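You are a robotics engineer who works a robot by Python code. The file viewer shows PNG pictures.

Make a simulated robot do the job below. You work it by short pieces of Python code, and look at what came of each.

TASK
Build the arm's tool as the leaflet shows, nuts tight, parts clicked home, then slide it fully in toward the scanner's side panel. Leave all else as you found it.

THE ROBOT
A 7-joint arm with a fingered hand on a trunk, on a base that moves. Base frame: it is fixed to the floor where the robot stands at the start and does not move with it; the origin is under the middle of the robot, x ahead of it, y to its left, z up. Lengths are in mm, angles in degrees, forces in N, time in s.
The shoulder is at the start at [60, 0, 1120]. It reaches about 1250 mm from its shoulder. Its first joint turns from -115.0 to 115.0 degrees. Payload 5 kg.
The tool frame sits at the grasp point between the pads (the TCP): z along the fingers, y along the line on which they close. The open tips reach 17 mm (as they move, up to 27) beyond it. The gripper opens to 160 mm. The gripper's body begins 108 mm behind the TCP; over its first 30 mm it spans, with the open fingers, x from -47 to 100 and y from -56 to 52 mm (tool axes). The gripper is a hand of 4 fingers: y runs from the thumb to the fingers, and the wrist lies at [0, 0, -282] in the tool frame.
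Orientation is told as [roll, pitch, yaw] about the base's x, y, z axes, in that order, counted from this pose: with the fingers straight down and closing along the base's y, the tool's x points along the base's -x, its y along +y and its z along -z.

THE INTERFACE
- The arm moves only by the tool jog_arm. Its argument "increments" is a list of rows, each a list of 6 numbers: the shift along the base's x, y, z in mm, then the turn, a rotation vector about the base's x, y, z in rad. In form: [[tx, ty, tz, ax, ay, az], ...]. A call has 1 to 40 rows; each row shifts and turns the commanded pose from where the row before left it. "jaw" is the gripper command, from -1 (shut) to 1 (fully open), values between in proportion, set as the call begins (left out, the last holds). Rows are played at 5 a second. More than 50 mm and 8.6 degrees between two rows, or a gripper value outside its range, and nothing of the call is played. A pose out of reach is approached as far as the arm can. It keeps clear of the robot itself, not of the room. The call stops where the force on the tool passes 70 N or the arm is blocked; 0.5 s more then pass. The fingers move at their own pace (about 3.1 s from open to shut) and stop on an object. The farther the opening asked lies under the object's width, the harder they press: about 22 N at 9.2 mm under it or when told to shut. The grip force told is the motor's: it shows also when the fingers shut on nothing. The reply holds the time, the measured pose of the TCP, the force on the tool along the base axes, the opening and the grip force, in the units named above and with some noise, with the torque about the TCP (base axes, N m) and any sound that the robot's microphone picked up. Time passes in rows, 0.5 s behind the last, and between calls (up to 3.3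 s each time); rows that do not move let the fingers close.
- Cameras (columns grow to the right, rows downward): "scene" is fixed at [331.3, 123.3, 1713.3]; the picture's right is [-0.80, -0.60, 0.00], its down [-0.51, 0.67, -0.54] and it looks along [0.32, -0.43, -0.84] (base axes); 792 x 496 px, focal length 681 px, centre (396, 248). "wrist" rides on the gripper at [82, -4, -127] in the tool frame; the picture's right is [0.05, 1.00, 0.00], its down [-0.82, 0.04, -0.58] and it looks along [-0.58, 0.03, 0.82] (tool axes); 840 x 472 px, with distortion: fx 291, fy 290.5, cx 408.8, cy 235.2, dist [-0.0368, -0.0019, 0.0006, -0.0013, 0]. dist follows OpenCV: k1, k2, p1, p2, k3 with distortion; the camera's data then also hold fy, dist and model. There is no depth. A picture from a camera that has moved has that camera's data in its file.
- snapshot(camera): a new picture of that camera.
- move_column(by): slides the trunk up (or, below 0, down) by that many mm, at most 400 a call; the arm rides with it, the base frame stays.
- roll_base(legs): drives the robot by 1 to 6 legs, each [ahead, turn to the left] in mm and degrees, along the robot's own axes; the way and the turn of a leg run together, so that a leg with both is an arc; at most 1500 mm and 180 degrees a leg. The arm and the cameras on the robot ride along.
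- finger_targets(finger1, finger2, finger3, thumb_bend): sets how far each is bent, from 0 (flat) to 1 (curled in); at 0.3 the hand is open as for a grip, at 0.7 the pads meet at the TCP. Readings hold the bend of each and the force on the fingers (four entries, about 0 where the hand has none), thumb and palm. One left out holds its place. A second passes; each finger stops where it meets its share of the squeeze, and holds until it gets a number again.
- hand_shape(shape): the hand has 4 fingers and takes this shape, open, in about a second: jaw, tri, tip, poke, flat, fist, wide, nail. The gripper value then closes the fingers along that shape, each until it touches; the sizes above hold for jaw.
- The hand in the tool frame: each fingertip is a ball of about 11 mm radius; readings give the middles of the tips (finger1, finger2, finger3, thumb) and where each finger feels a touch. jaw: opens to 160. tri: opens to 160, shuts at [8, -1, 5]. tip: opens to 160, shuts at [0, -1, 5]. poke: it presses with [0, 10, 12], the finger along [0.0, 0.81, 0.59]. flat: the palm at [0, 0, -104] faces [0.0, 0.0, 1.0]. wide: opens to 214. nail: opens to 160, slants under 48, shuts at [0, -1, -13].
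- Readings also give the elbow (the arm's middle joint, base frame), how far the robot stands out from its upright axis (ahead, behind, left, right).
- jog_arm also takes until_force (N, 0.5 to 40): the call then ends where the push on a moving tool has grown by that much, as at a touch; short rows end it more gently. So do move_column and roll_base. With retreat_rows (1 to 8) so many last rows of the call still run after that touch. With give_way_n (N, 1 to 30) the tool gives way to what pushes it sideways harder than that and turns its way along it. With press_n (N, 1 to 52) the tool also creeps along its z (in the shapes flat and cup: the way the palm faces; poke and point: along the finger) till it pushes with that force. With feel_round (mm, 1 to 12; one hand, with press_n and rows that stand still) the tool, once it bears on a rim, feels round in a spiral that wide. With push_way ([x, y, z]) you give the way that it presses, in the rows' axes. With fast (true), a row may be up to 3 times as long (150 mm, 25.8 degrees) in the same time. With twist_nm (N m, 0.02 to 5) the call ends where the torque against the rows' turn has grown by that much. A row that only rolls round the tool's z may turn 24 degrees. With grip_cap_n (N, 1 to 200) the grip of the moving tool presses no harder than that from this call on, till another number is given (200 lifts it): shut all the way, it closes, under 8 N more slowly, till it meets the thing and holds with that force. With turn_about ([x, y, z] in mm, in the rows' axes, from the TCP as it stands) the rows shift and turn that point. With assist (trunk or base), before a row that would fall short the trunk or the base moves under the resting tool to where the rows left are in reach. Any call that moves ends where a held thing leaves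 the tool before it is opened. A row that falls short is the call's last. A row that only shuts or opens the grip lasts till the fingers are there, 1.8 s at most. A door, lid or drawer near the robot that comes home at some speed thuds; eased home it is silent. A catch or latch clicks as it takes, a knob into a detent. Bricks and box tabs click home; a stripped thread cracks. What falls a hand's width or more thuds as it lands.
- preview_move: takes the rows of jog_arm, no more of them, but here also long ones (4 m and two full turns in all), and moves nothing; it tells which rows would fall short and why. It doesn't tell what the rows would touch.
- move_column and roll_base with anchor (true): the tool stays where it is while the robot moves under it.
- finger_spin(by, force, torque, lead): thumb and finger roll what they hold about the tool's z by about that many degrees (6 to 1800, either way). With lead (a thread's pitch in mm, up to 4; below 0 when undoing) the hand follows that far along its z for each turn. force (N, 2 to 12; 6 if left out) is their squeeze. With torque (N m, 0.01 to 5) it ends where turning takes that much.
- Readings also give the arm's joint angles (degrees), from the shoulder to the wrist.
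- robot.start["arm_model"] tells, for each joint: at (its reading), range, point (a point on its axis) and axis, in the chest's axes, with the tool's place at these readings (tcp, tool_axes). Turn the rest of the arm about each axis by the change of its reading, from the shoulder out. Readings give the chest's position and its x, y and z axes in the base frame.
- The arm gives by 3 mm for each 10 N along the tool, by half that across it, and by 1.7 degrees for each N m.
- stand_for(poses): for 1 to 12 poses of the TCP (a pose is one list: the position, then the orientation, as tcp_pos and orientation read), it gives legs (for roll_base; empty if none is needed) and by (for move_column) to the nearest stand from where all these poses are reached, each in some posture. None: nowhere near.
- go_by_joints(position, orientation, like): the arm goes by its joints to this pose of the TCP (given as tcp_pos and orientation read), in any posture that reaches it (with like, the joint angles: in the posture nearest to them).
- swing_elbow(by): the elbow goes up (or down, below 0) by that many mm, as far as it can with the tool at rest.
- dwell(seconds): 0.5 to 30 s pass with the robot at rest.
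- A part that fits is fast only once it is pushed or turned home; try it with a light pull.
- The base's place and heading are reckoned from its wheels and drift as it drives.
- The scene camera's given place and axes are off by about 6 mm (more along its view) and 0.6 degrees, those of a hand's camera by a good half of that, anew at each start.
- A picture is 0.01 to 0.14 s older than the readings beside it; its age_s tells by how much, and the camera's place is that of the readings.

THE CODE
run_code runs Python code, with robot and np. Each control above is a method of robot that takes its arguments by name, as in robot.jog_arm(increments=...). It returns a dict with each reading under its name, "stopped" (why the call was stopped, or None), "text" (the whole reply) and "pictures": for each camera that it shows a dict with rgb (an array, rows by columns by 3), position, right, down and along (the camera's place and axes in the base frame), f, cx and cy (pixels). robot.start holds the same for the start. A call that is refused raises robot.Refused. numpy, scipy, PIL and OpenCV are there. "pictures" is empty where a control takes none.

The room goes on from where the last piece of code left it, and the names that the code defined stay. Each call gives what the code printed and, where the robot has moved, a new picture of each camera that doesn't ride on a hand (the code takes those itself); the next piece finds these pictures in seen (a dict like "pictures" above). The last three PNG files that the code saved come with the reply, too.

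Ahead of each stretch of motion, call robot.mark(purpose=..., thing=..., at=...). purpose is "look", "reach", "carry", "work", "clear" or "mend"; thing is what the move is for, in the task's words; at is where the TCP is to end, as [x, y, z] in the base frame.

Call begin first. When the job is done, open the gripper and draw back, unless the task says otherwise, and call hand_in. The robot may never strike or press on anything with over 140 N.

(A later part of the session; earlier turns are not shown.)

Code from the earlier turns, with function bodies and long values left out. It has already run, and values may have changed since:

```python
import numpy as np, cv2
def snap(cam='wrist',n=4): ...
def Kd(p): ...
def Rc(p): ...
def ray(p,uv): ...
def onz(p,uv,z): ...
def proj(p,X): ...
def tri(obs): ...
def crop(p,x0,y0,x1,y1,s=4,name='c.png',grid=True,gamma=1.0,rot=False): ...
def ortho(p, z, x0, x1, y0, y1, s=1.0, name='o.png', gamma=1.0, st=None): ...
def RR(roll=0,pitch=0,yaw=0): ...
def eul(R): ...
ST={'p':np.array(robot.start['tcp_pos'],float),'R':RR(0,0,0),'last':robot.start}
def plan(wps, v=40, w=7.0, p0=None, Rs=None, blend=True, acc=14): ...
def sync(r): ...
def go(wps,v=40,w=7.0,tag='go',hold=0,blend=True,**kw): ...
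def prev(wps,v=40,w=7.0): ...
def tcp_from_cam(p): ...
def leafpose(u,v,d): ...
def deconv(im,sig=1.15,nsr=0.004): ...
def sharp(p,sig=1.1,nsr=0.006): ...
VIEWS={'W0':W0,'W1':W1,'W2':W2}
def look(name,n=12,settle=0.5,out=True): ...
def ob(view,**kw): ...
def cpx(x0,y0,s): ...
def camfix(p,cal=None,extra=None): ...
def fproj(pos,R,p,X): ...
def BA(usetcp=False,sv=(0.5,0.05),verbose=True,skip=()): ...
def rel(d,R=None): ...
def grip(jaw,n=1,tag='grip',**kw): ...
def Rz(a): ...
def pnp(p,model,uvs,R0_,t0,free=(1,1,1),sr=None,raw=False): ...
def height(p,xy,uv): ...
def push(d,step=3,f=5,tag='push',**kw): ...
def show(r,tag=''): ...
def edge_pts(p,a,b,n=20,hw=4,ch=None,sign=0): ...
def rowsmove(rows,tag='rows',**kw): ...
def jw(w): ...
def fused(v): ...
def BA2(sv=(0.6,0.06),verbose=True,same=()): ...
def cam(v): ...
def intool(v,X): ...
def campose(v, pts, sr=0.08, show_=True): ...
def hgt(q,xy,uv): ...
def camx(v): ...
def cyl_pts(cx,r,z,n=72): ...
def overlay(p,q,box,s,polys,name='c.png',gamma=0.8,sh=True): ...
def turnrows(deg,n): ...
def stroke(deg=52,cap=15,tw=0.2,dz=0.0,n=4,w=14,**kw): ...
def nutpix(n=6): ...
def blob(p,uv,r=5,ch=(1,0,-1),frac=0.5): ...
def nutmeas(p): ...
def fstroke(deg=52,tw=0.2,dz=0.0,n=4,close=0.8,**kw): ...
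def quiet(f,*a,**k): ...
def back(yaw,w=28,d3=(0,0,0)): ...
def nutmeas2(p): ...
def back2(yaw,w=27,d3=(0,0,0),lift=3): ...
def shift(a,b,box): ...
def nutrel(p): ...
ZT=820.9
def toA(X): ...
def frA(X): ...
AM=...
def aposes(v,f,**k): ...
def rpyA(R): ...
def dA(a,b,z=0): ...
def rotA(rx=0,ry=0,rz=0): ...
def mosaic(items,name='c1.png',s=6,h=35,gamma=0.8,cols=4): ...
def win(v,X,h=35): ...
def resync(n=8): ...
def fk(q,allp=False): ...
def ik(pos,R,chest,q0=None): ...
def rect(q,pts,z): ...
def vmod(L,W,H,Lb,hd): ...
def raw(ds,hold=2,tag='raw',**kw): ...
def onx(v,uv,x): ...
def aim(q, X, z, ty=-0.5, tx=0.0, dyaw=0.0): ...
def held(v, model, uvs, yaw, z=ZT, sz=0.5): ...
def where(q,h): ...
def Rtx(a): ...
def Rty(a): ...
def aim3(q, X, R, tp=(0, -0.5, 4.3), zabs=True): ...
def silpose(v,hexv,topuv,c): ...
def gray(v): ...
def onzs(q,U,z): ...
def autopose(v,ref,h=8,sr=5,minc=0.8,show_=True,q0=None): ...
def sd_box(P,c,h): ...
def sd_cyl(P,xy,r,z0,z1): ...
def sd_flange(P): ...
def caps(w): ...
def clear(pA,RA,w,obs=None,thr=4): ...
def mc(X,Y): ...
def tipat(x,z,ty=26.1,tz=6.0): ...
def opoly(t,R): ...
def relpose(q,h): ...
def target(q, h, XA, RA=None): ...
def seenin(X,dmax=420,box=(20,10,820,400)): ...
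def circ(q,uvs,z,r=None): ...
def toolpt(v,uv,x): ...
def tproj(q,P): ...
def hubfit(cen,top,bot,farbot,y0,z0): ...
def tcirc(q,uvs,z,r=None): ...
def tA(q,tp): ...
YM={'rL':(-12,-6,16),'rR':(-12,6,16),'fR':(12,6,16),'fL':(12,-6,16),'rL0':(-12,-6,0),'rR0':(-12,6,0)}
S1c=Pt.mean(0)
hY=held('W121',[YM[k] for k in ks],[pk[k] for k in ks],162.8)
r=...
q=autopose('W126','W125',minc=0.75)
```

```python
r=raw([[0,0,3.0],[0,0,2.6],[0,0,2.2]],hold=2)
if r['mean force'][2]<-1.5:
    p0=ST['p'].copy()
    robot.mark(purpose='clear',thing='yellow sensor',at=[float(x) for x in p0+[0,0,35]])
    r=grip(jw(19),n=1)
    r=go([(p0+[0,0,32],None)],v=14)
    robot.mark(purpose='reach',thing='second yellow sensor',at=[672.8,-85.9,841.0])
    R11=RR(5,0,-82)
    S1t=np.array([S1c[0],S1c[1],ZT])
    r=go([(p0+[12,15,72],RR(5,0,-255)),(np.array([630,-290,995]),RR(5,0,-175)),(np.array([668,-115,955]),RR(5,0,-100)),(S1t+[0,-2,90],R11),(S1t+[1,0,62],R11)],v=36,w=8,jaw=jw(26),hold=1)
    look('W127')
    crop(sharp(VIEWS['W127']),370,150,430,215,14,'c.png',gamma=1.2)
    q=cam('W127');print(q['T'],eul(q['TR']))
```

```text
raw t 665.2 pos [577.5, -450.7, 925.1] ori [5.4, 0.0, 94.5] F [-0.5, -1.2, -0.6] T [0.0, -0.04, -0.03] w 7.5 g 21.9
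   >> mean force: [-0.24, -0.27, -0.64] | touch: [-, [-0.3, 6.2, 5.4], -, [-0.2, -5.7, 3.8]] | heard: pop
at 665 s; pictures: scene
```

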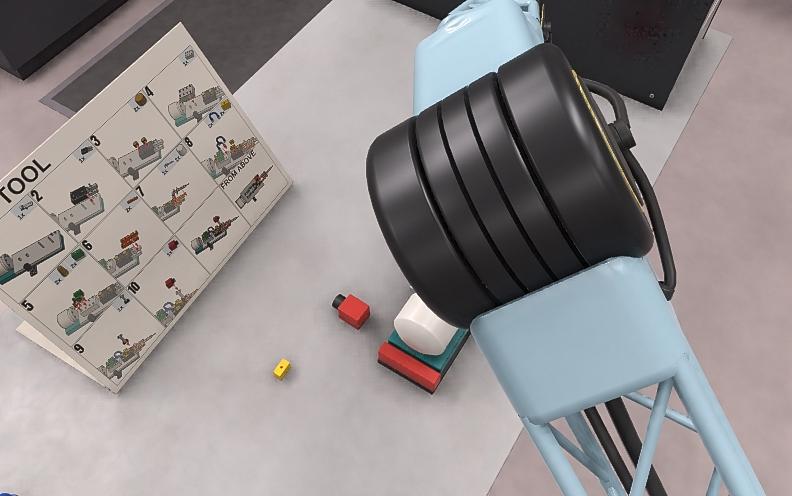

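```python
robot.mark(purpose='mend',thing='yellow sensor',at=[float(x) for x in ST['p']+[0,0,-4]])
r=raw([[0,0,1.8],[0,0,1.7]],hold=1)
look('W127',out=False)
q=autopose('W127','W125',minc=0.75)
where(q,hY)
crop(sharp(VIEWS['W127']),330,120,530,290,7,'c1.png',gamma=0.7)
```

```text
raw t 666.1 pos [576.1, -450.2, 928.9] ori [5.4, 0.1, 94.5] F [-0.1, -0.7, -0.2] T [0.02, 0.01, -0.03] w 7.5 g 21.9
   >> touch: [-, [-0.4, 5.6, 4.8], -, [-0.1, -6.9, 4.1]]
W127 tcp [576.2, -450.3, 928.5] [5.4, 0.0, 94.5] camtcp [ 576.34 -451.64  928.2 ] [ 5.45  0.06 94.52] w 7.5 F [-1.1, -1.1, -0.5]
 matched ['cFR', 'cFL', 'pB', 'pA', 'jR0', 'jL0', 's2L', 'm_hR']
 campose W127 [ 1.06  0.49 -0.49 -0.01 -0.02  0.  ] T [ 577.36 -450.42  928.07] res [0.  0.1 0.3 0.1 0.1 0.1 0.1 0.2]
 part in A [ 0.45 22.43 35.27] [  0.03   0.2  179.86]
at 667 s; pictures: scene, c1.png
```

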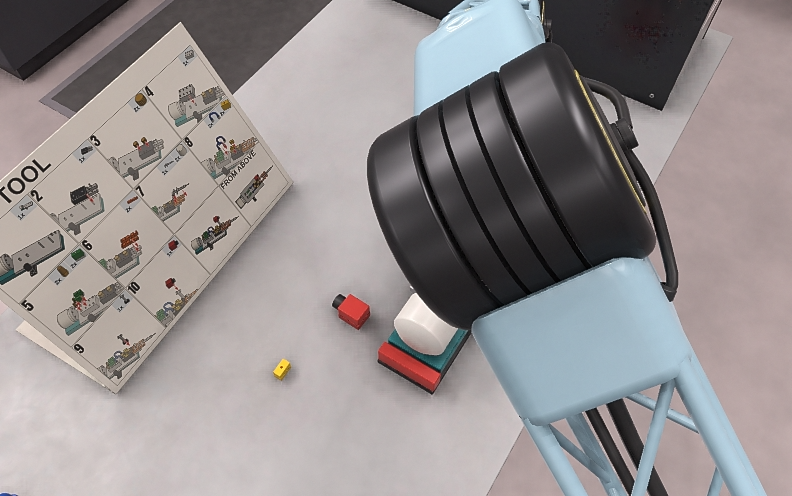

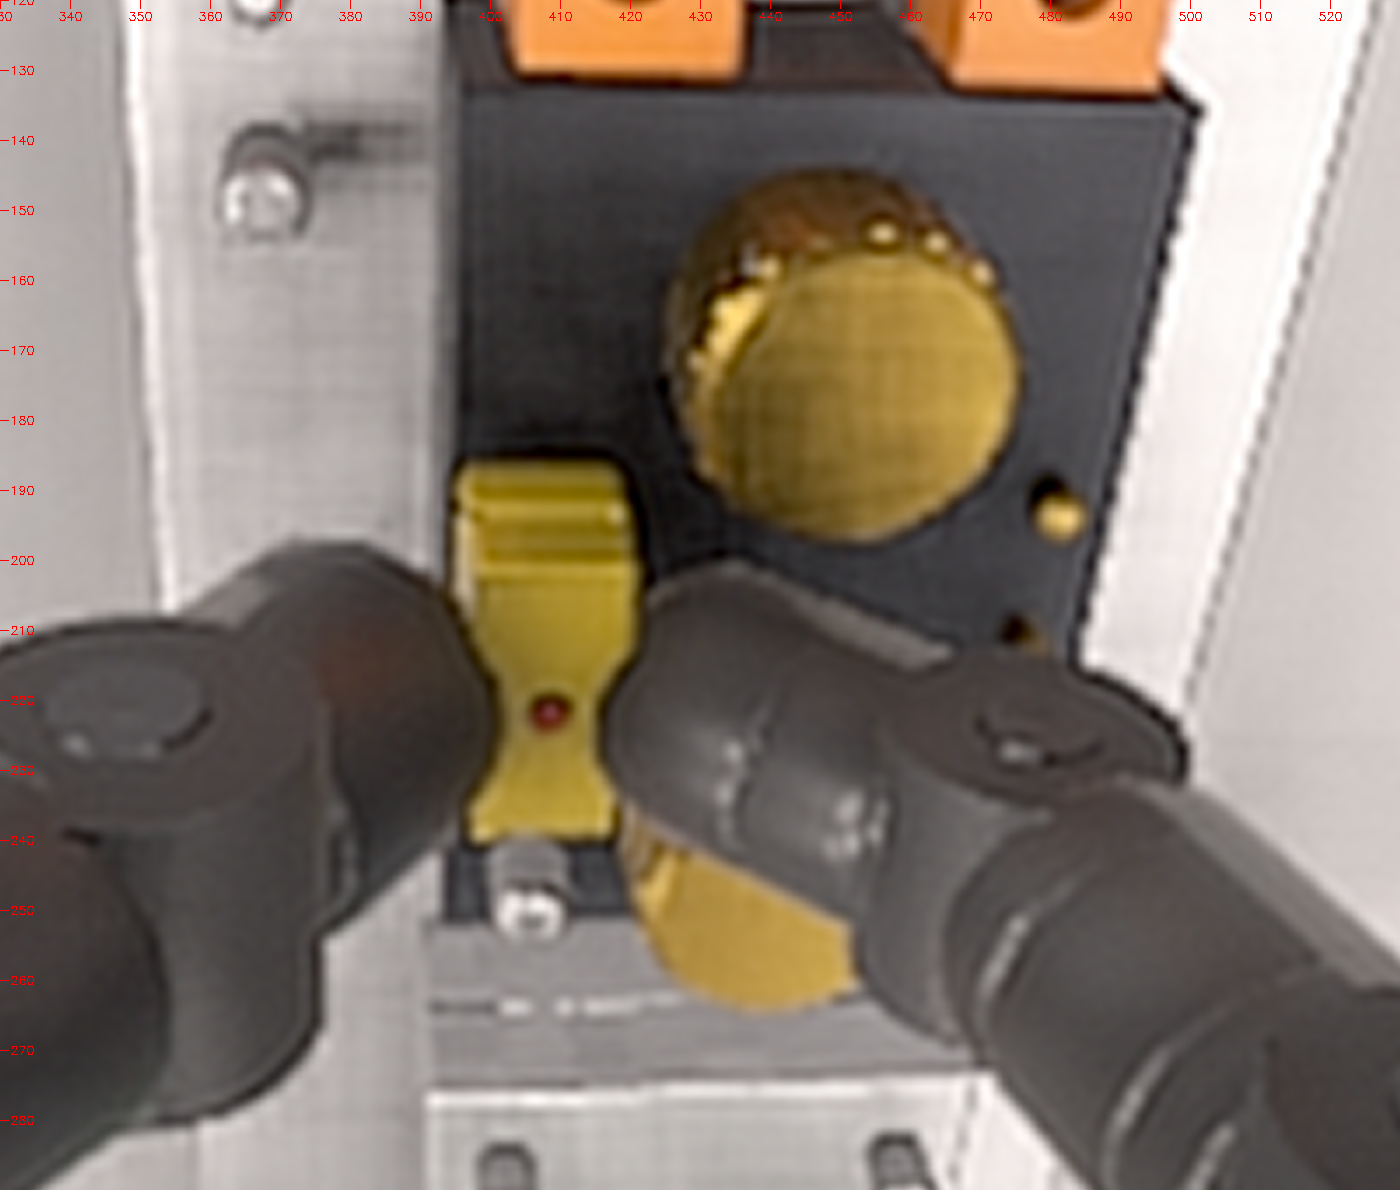

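```python
robot.mark(purpose='work',thing='yellow sensor onto its pins',at=[float(x) for x in ST['p']+[0,0,-7]])
r=raw([[0,0,-1.2]]*3,hold=1)
if r['force'][2]<3:
    r=raw([[0,0,-1.6]]*5,hold=2)
print(r['finger forces'])
look('W128',out=False,settle=0)
q=autopose('W128','W127',minc=0.75)
where(q,hY)
```

```text
raw t 667.4 pos [576.8, -450.4, 924.6] ori [5.4, 0.0, 94.5] F [0.4, -0.5, -0.8] T [0.0, 0.0, 0.05] w 7.5 g 22.1
   >> touch: [-, [0.8, 5.7, 5.0], -, [0.2, -6.2, 3.8]]
raw t 668.9 pos [577.3, -451.8, 922.6] ori [5.3, 0.1, 94.5] F [0.7, -1.7, 9.2] T [-0.02, -0.01, 0.03] w 8.1 g 22.2
   >> mean force: [1.14, -1.68, 9.7] | touch: [-, [-0.2, 5.5, 5.1], -, [0.3, -5.7, 4.1]] | heard: snap
[0.1, 21.5, 0.0, 0.0, 22.4, 0.0]
W128 tcp [577.3, -451.8, 922.6] [5.3, 0.1, 94.5] camtcp [ 576.89 -450.48  920.94] [ 5.25  0.27 94.54] w 8.1 F [0.7, -1.7, 9.2]
 matched ['cFR', 'cFL', 'pB', 'pA', 'jR0', 'jL0', 's2L', 'm_hR']
 campose W128 [-0.02  0.79 -1.14  0.02  0.    0.01] T [ 577.08 -450.37  921.37] res [0.1 0.1 0.2 0.5 0.2 0.3 0.1 0.1]
 part in A [ 0.42 22.2  28.58] [ -0.11   0.33 179.88]
at 669 s; pictures: scene
```

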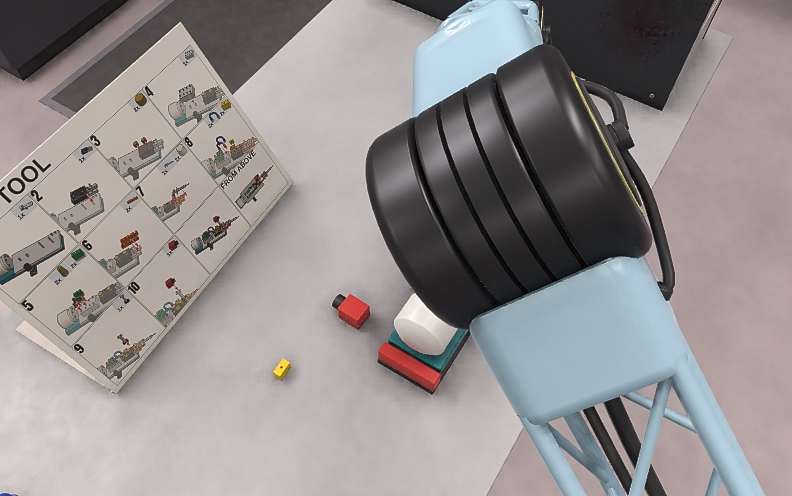

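```python
def tug(target=-1.8,k=2.5):
    F=ST['last']['mean force'][2]
    r=raw([[0,0,F/k/2]]*2,hold=2,tag='unload')
    for i in range(2):
        F=r['mean force'][2]
        if F<target*0.6 or 'pop' in r['text']: break
        r=raw([[0,0,min((F-target)/k,1.3)]],hold=2,tag='tug')
    return r
r=tug()
```

```text
unload t 669.8 pos [577.2, -451.9, 923.0] ori [5.3, 0.0, 94.5] F [1.5, 1.2, 2.6] T [0.02, 0.01, 0.0] w 7.8 g 21.9
   >> mean force: [1.23, 0.63, 3.18] | touch: [-, [-0.3, 5.6, 4.7], -, [-0.2, -5.6, 3.8]]
tug t 670.5 pos [576.6, -451.1, 921.9] ori [5.4, 0.0, 94.5] F [1.9, 1.3, 0.3] T [-0.01, -0.05, -0.04] w 7.8 g 21.8
   >> mean force: [1.66, 1.28, 0.81] | touch: [-, [-0.3, 6.4, 4.9], -, [0.4, -5.5, 3.8]]
tug t 671.2 pos [576.6, -451.1, 922.1] ori [5.4, 0.0, 94.5] F [0.5, 1.2, -2.0] T [0.01, 0.02, 0.01] w 7.7 g 22.0
   >> mean force: [0.38, 0.7, -1.77] | touch: [-, [-0.6, 5.8, 4.8], -, [0.4, -5.5, 4.8]]
at 671 s; pictures: scene
```

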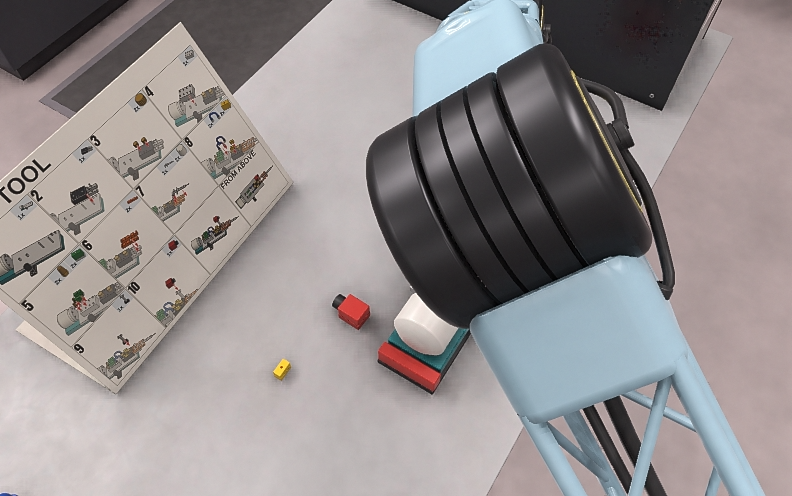

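```python
p0=ST['p'].copy()
robot.mark(purpose='clear',thing='yellow sensor',at=[float(x) for x in p0+[0,0,35]])
r=grip(jw(19),n=1)
r=go([(p0+[0,0,32],None)],v=14)
robot.mark(purpose='reach',thing='second yellow sensor',at=[672.8,-85.9,841.0])
R11=RR(5,0,-82)
S1t=np.array([S1c[0],S1c[1],ZT])
r=go([(p0+[12,15,72],RR(5,0,-255)),(np.array([630,-290,995]),RR(5,0,-175)),(np.array([668,-115,955]),RR(5,0,-100)),(S1t+[0,-2,90],R11),(S1t+[1,0,62],R11)],v=36,w=8,jaw=jw(26),hold=1)
look('W129')
crop(sharp(VIEWS['W129']),370,150,430,215,14,'c.png',gamma=1.2)
q=cam('W129');print(q['T'],eul(q['TR']))
```

```text
grip t 672.7 pos [576.3, -451.1, 921.0] ori [5.4, 0.0, 94.5] F [0.8, 0.2, -0.1] T [0.03, 0.02, -0.02] w 19.0 g 0.2
   >> mean force: [0.03, 0.21, -0.19]
   tips [[29.6, 114.9, -6.8], [-0.4, 19.7, 6.7], [-30.0, 116.2, -8.2], [0.3, -22.0, 4.7]] ff [0.0, 0.1, 0.1, 0.0, 0.0, 0.0]
go t 673.8 pos [578.3, -451.1, 954.1] ori [5.3, 0.1, 94.5] F [-0.4, -0.1, -0.8] T [-0.01, -0.02, -0.02] w 19.5 g 0.1
   err [-0.33 -0.14 -0.39] q [8.2, 46.3, -45.5, 90.7, 31.3, 60.9, 113.6]
go t 679.5 pos [671.4, -85.7, 882.8] ori [5.0, -0.1, -82.2] F [0.5, -0.7, 0.5] T [0.01, 0.01, -0.03] w 27.3 g 0.0
   err [-2.42  0.15 -0.1 ] q [9.3, 34.2, 1.7, 109.5, 0.9, 31.6, -16.6]
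W129 tcp [672.1, -85.3, 882.5] [5.0, -0.1, -82.2] camtcp [673.16 -85.33 882.09] [  5.13   0.14 -82.43] w 27.3 F [-0.4, 0.8, -0.9]
[672.58 -85.31 882.56] [  5.08   0.04 -82.34]
at 680 s; pictures: scene, w.png, c.png
```

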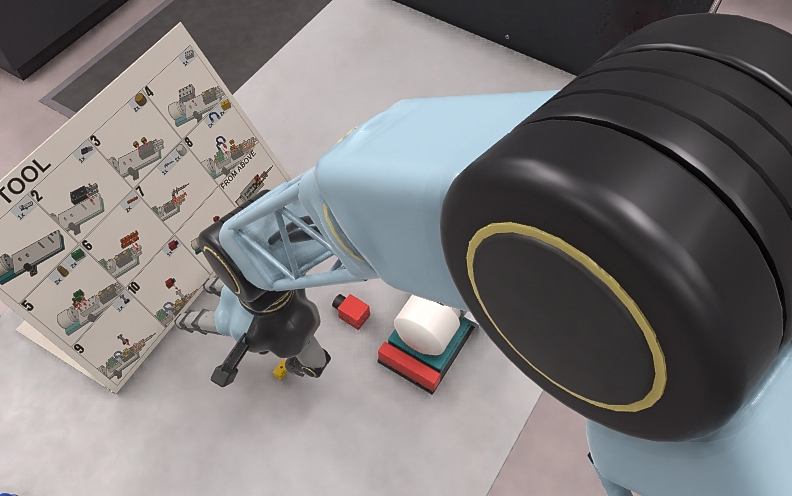

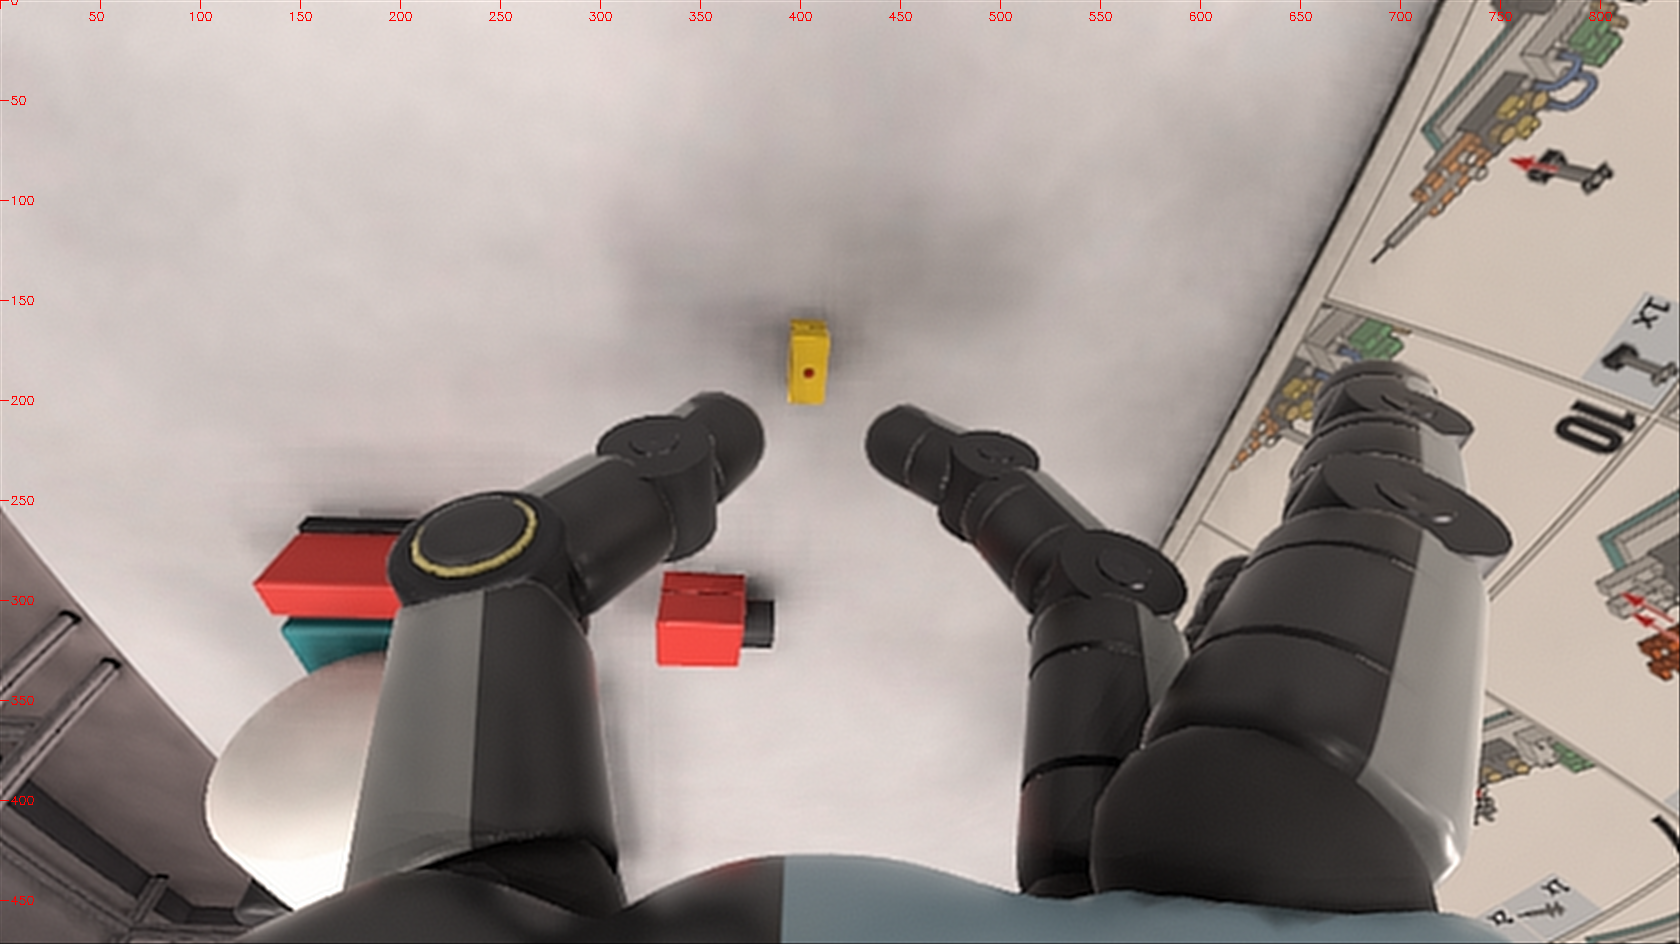

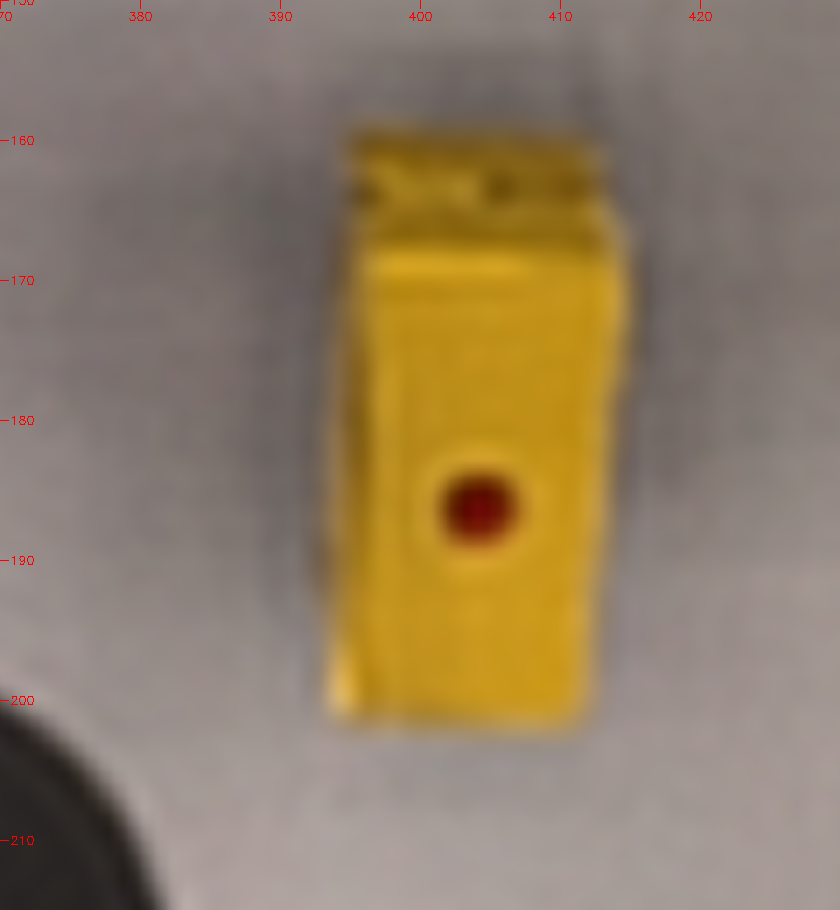

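```python
c=cpx(370,150,14)
pk={'rL':c(365,248),'rR':c(632,255),'fR':c(585,733),'fL':c(345,725),'rL0':c(347,130),'rR0':c(598,142)}
ks=list(pk);h=held('W129',[YM[k] for k in ks],[pk[k] for k in ks],-82)
tw=q['position']+Rc(q)@h[0];Rw=Rc(q)@h[1]
yw=float(np.degrees(np.arctan2(Rw[1,0],Rw[0,0])))
R11=RR(5.2,0,yw+0.3)
pg=aim3(q,tw,R11,(0,-1.8,19.9));print(pg)
r=go([(pg+[0,0,14],R11),(pg,R11)],v=12,jaw=jw(23),hold=2)
print(r['fingertips'],r['finger forces'])
look('W130',out=False,settle=0)
crop(sharp(VIEWS['W130']),350,170,470,270,10,'c.png',gamma=1.0)
crop(sharp(VIEWS['W129']),310,270,400,345,12,'c1.png',gamma=1.0)
q=cam('W130');print(q['T'])
```

```text
held [673.93 -84.35 820.87 -83.52] tool [ 0.73 -4.   61.58] res [-0.   0.5 -0.1  0.7  0.3 -0.2 -0.3 -0.   0.2 -0.5 -0.  -0.6]
[675.16 -84.89 841.19]
go t 681.5 pos [673.2, -85.1, 840.6] ori [5.5, -0.1, -83.4] F [0.2, 0.4, 4.3] T [-0.02, 0.14, 0.01] w 21.7 g 0.1
   >> mean force: [-0.66, 0.06, 3.0] | touch: [-, -, -, [1.1, -27.1, 19.9]]
   err [-1.96 -0.21 -0.59] q [8.9, 37.8, 1.3, 109.8, 1.1, 27.0, -15.6]
[[29.9, 125.1, -14.9], [0.0, 22.0, 6.2], [-30.1, 125.6, -15.0], [-0.1, -24.1, 4.2]] [0.1, 0.0, 0.0, 0.0, 3.6, 0.0]
W130 tcp [673.2, -85.1, 840.6] [5.5, -0.1, -83.4] camtcp [673.14 -86.31 839.36] [  5.55  -0.03 -83.37] w 21.7 F [0.2, 0.4, 4.3]
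[673.18 -85.65 840.53]
at 682 s; pictures: scene, c.png, c1.png
```

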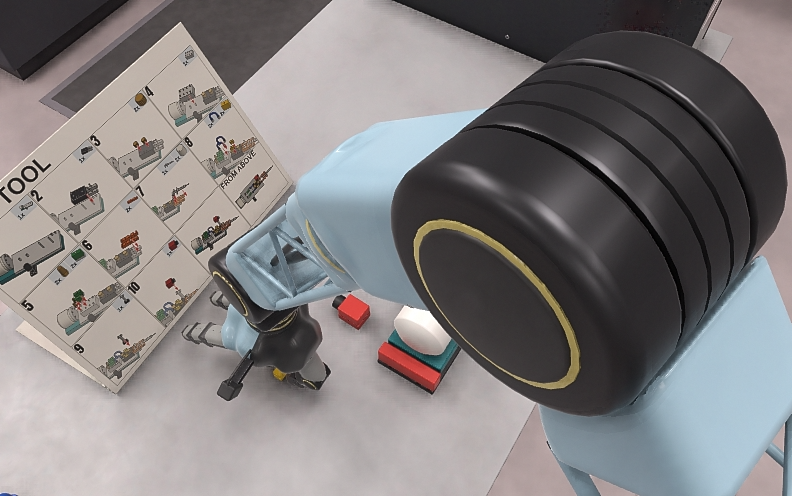

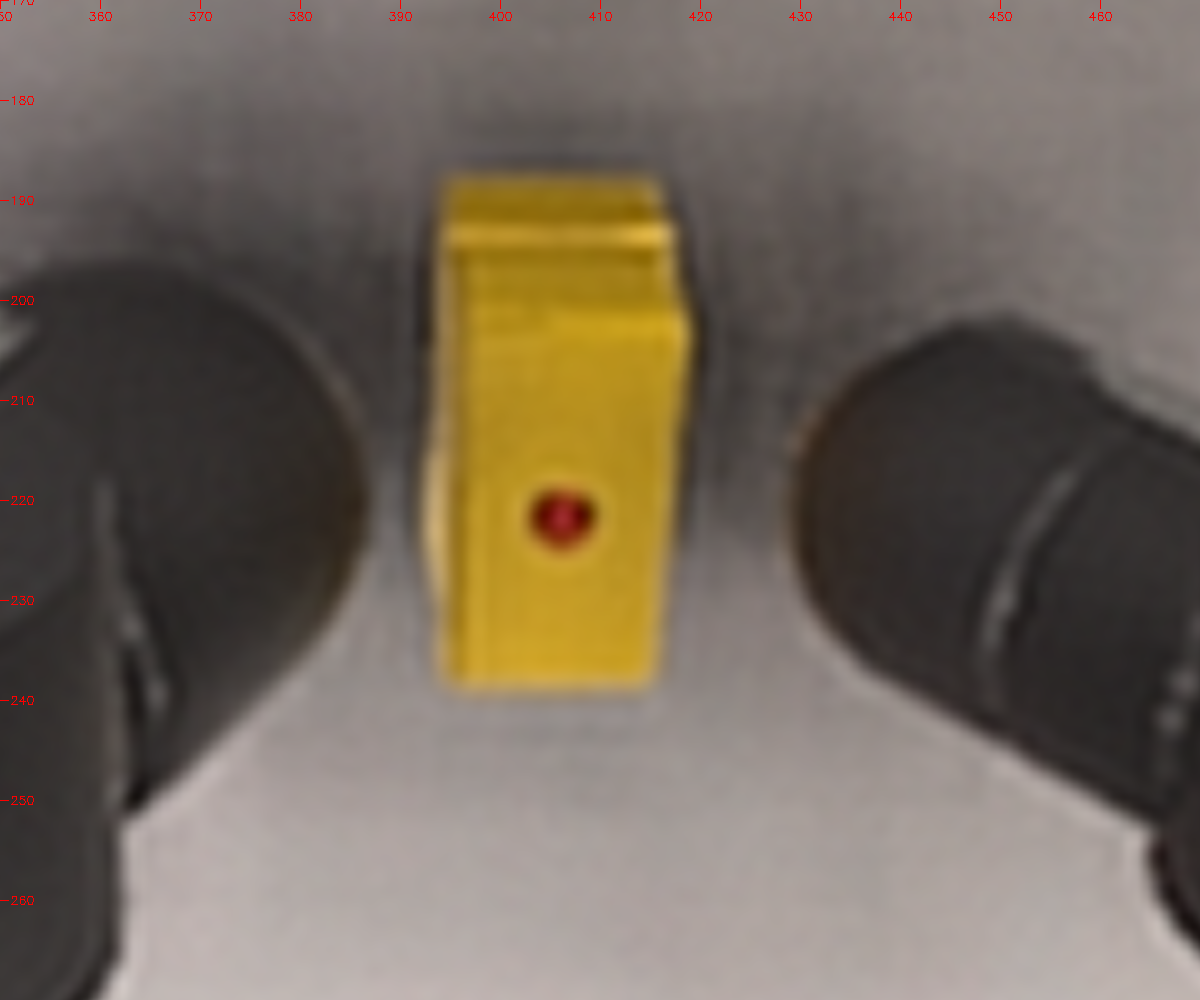

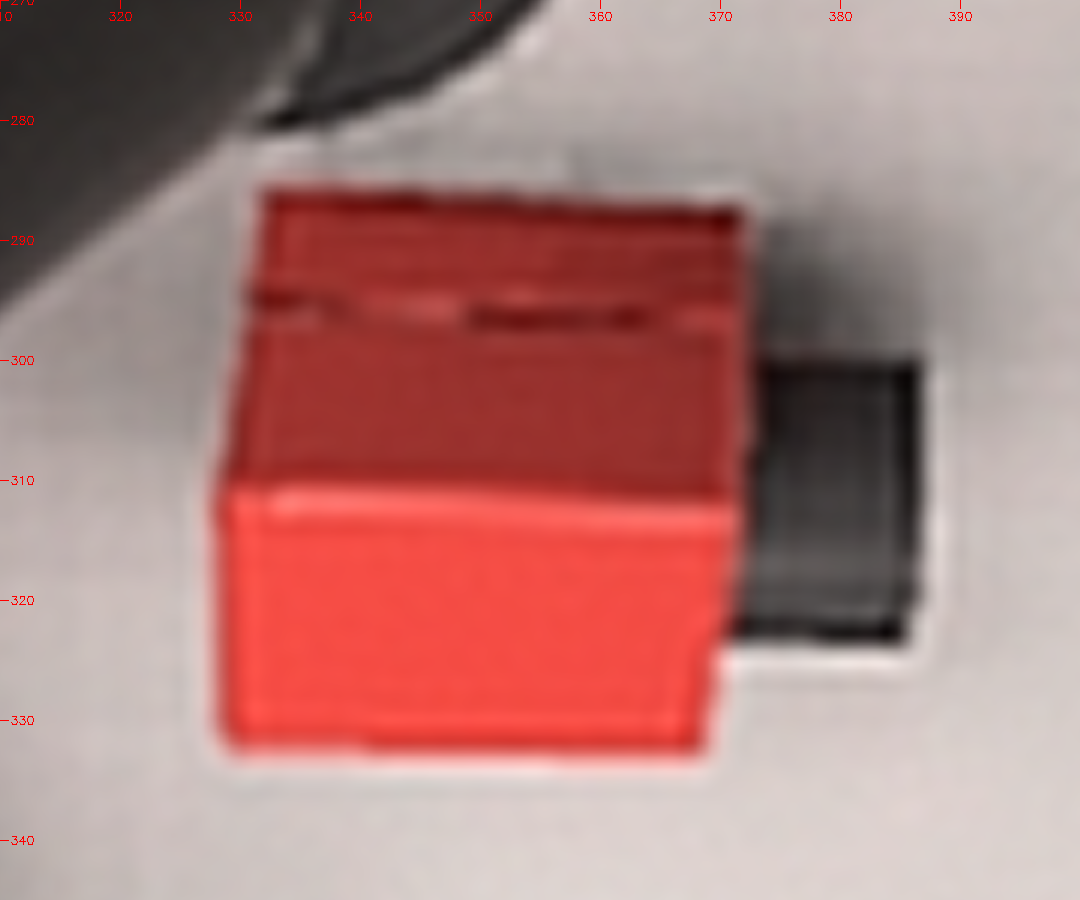

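```python
r=robot.jog_arm(increments=[[0,0,0.5,0,0,0],[0.]*6,[0.]*6,[0.]*6],jaw=-1,grip_cap_n=15);show(r);ST['p']=ST['p']+[0,0,0.5]
print(r['fingertips'],r['finger forces'])
look('W131',out=False,settle=0)
crop(sharp(VIEWS['W131']),350,170,470,270,10,'c.png',gamma=1.0)
q=cam('W131');print(q['T'])
```

```text
t 683.6 pos [673.3, -85.1, 840.1] ori [5.6, -0.1, -83.4] F [-0.7, 0.2, -1.5] T [-0.01, 0.02, -0.02] w 9.5 g 14.9
   >> mean force: [0.04, 0.2, 0.05] | touch: [-, [0.2, 5.4, 4.8], -, [-0.1, -7.1, 3.8]]
[[30.3, 99.1, 3.6], [0.5, 12.0, 5.2], [-29.9, 98.7, 3.2], [-0.2, -16.8, 3.1]] [0.1, 12.9, 0.1, 0.0, 12.8, 0.1]
W131 tcp [673.3, -85.1, 840.1] [5.6, -0.1, -83.4] camtcp [673.23 -86.31 838.9 ] [  5.62  -0.04 -83.35] w 9.5 F [-0.7, 0.2, -1.5]
[673.27 -85.65 840.04]
at 684 s; pictures: scene, c.png
```

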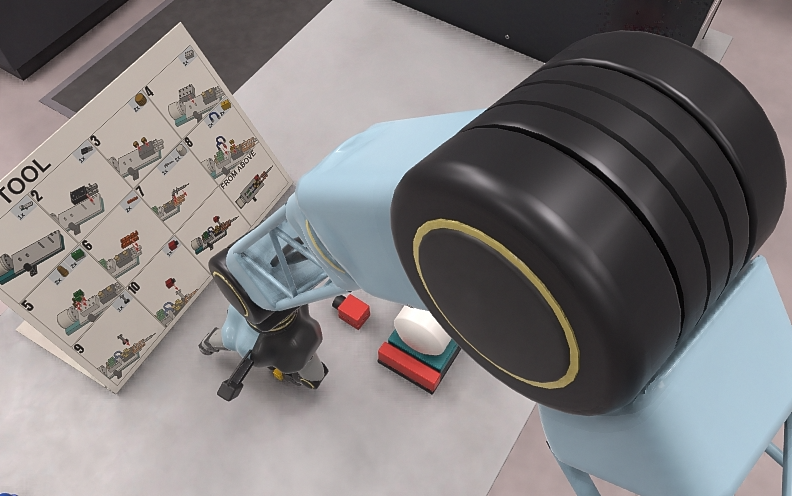

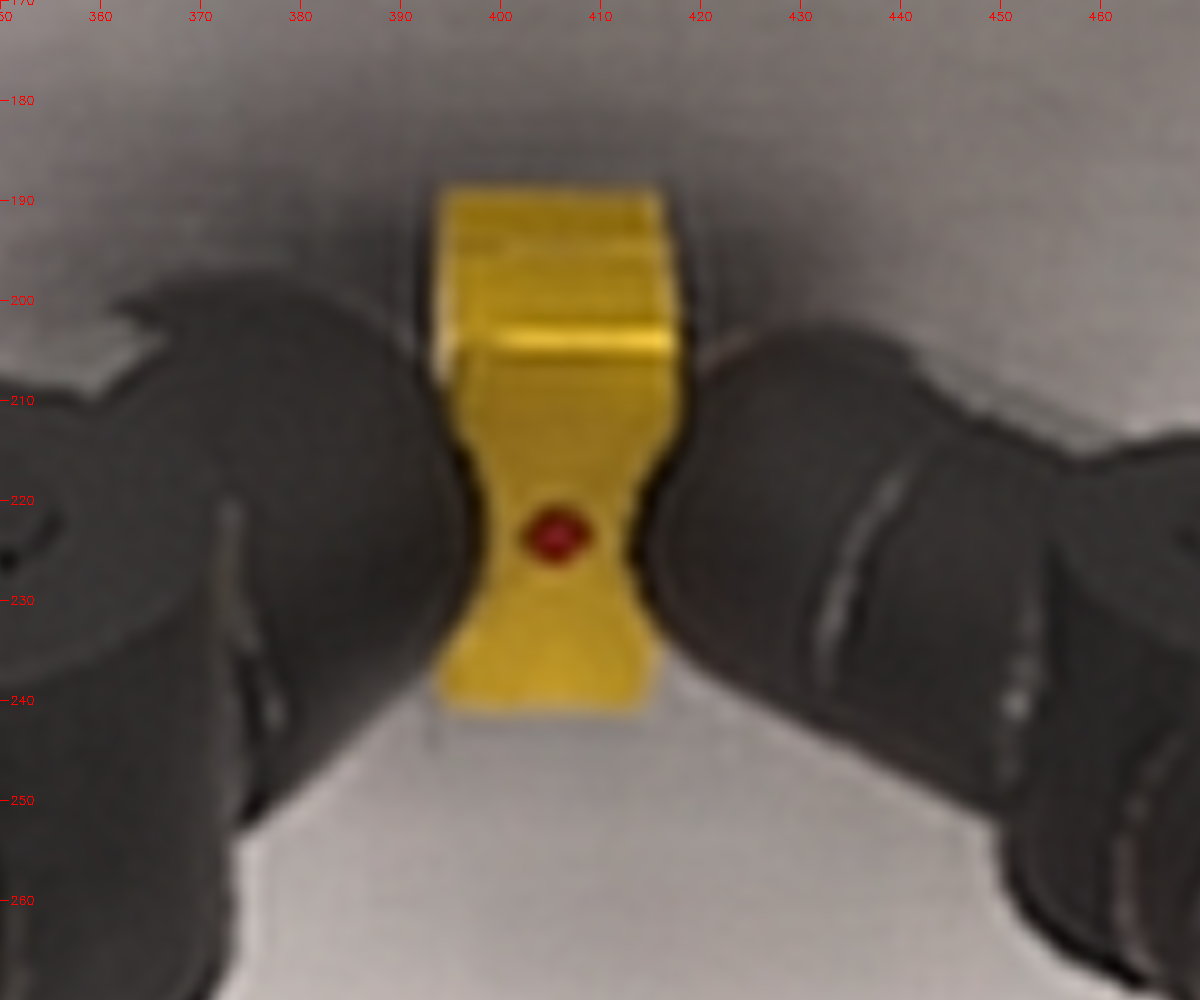

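```python
c=cpx(350,170,10)
pk={'rL':c(458,337),'rR':c(682,338),'fR':c(645,713),'fL':c(437,713),'rL0':c(437,187),'rR0':c(660,192)}
ks=list(pk);hY=held('W131',[YM[k] for k in ks],[pk[k] for k in ks],-83.5,z=q['T'][2]-19.4)
p,R12=target(q,hY,[0.92,-22.15,58]);print(p,eul(R12))
robot.mark(purpose='carry',thing='second yellow sensor',at=[float(x) for x in p-[0,0,29]])
p0=ST['p'].copy()
r=go([(p0+[0,0,25],None),(p0+[-12,-35,115],None),(np.array([610,-290,990]),R12),(p+[8,14,24],R12),(p,R12)],v=38,w=7,hold=1)
look('W132',out=False)
q=cam('W132')
pl=[([frA(AM[k])],(255,0,255)) for k in ['cFL','s1L','s2L','hL','hR','m_hL','m_hR','m_cFL','m_cFR','pA','pB']]
overlay(VIEWS['W132'],q,(330,10,560,260),6,pl,'c.png',gamma=0.85)
crop(sharp(VIEWS['W132']),350,170,470,270,10,'c1.png',gamma=0.8)
```

```text
held [672.54 -86.15 820.83 -84.57] tool [-0.39 -2.66 19.04] res [-0.3 -0.3  0.6  0.   0.3 -0.2 -0.2 -0.3  0.2  0.4 -0.6  0.4]
[ 535.46 -454.    951.81] [  5.2    0.   -84.05]
go t 687.1 pos [533.0, -454.0, 950.7] ori [5.4, -0.2, -84.1] F [0.0, -0.3, 0.3] T [0.0, 0.02, 0.03] w 8.9 g 15.2
   >> touch: [-, [0.5, 4.9, 5.3], -, [-0.3, -6.8, 3.7]]
   err [-2.46  0.   -1.11] q [44.0, 31.7, 0.6, 102.6, 5.5, 42.2, -53.6]
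W132 tcp [532.9, -453.9, 951.0] [5.4, -0.2, -84.1] camtcp [ 533.89 -455.67  949.59] [  5.46  -0.07 -84.13] w 8.8 F [-0.8, 0.7, -0.5]
at 688 s; pictures: scene, c.png, c1.png
```

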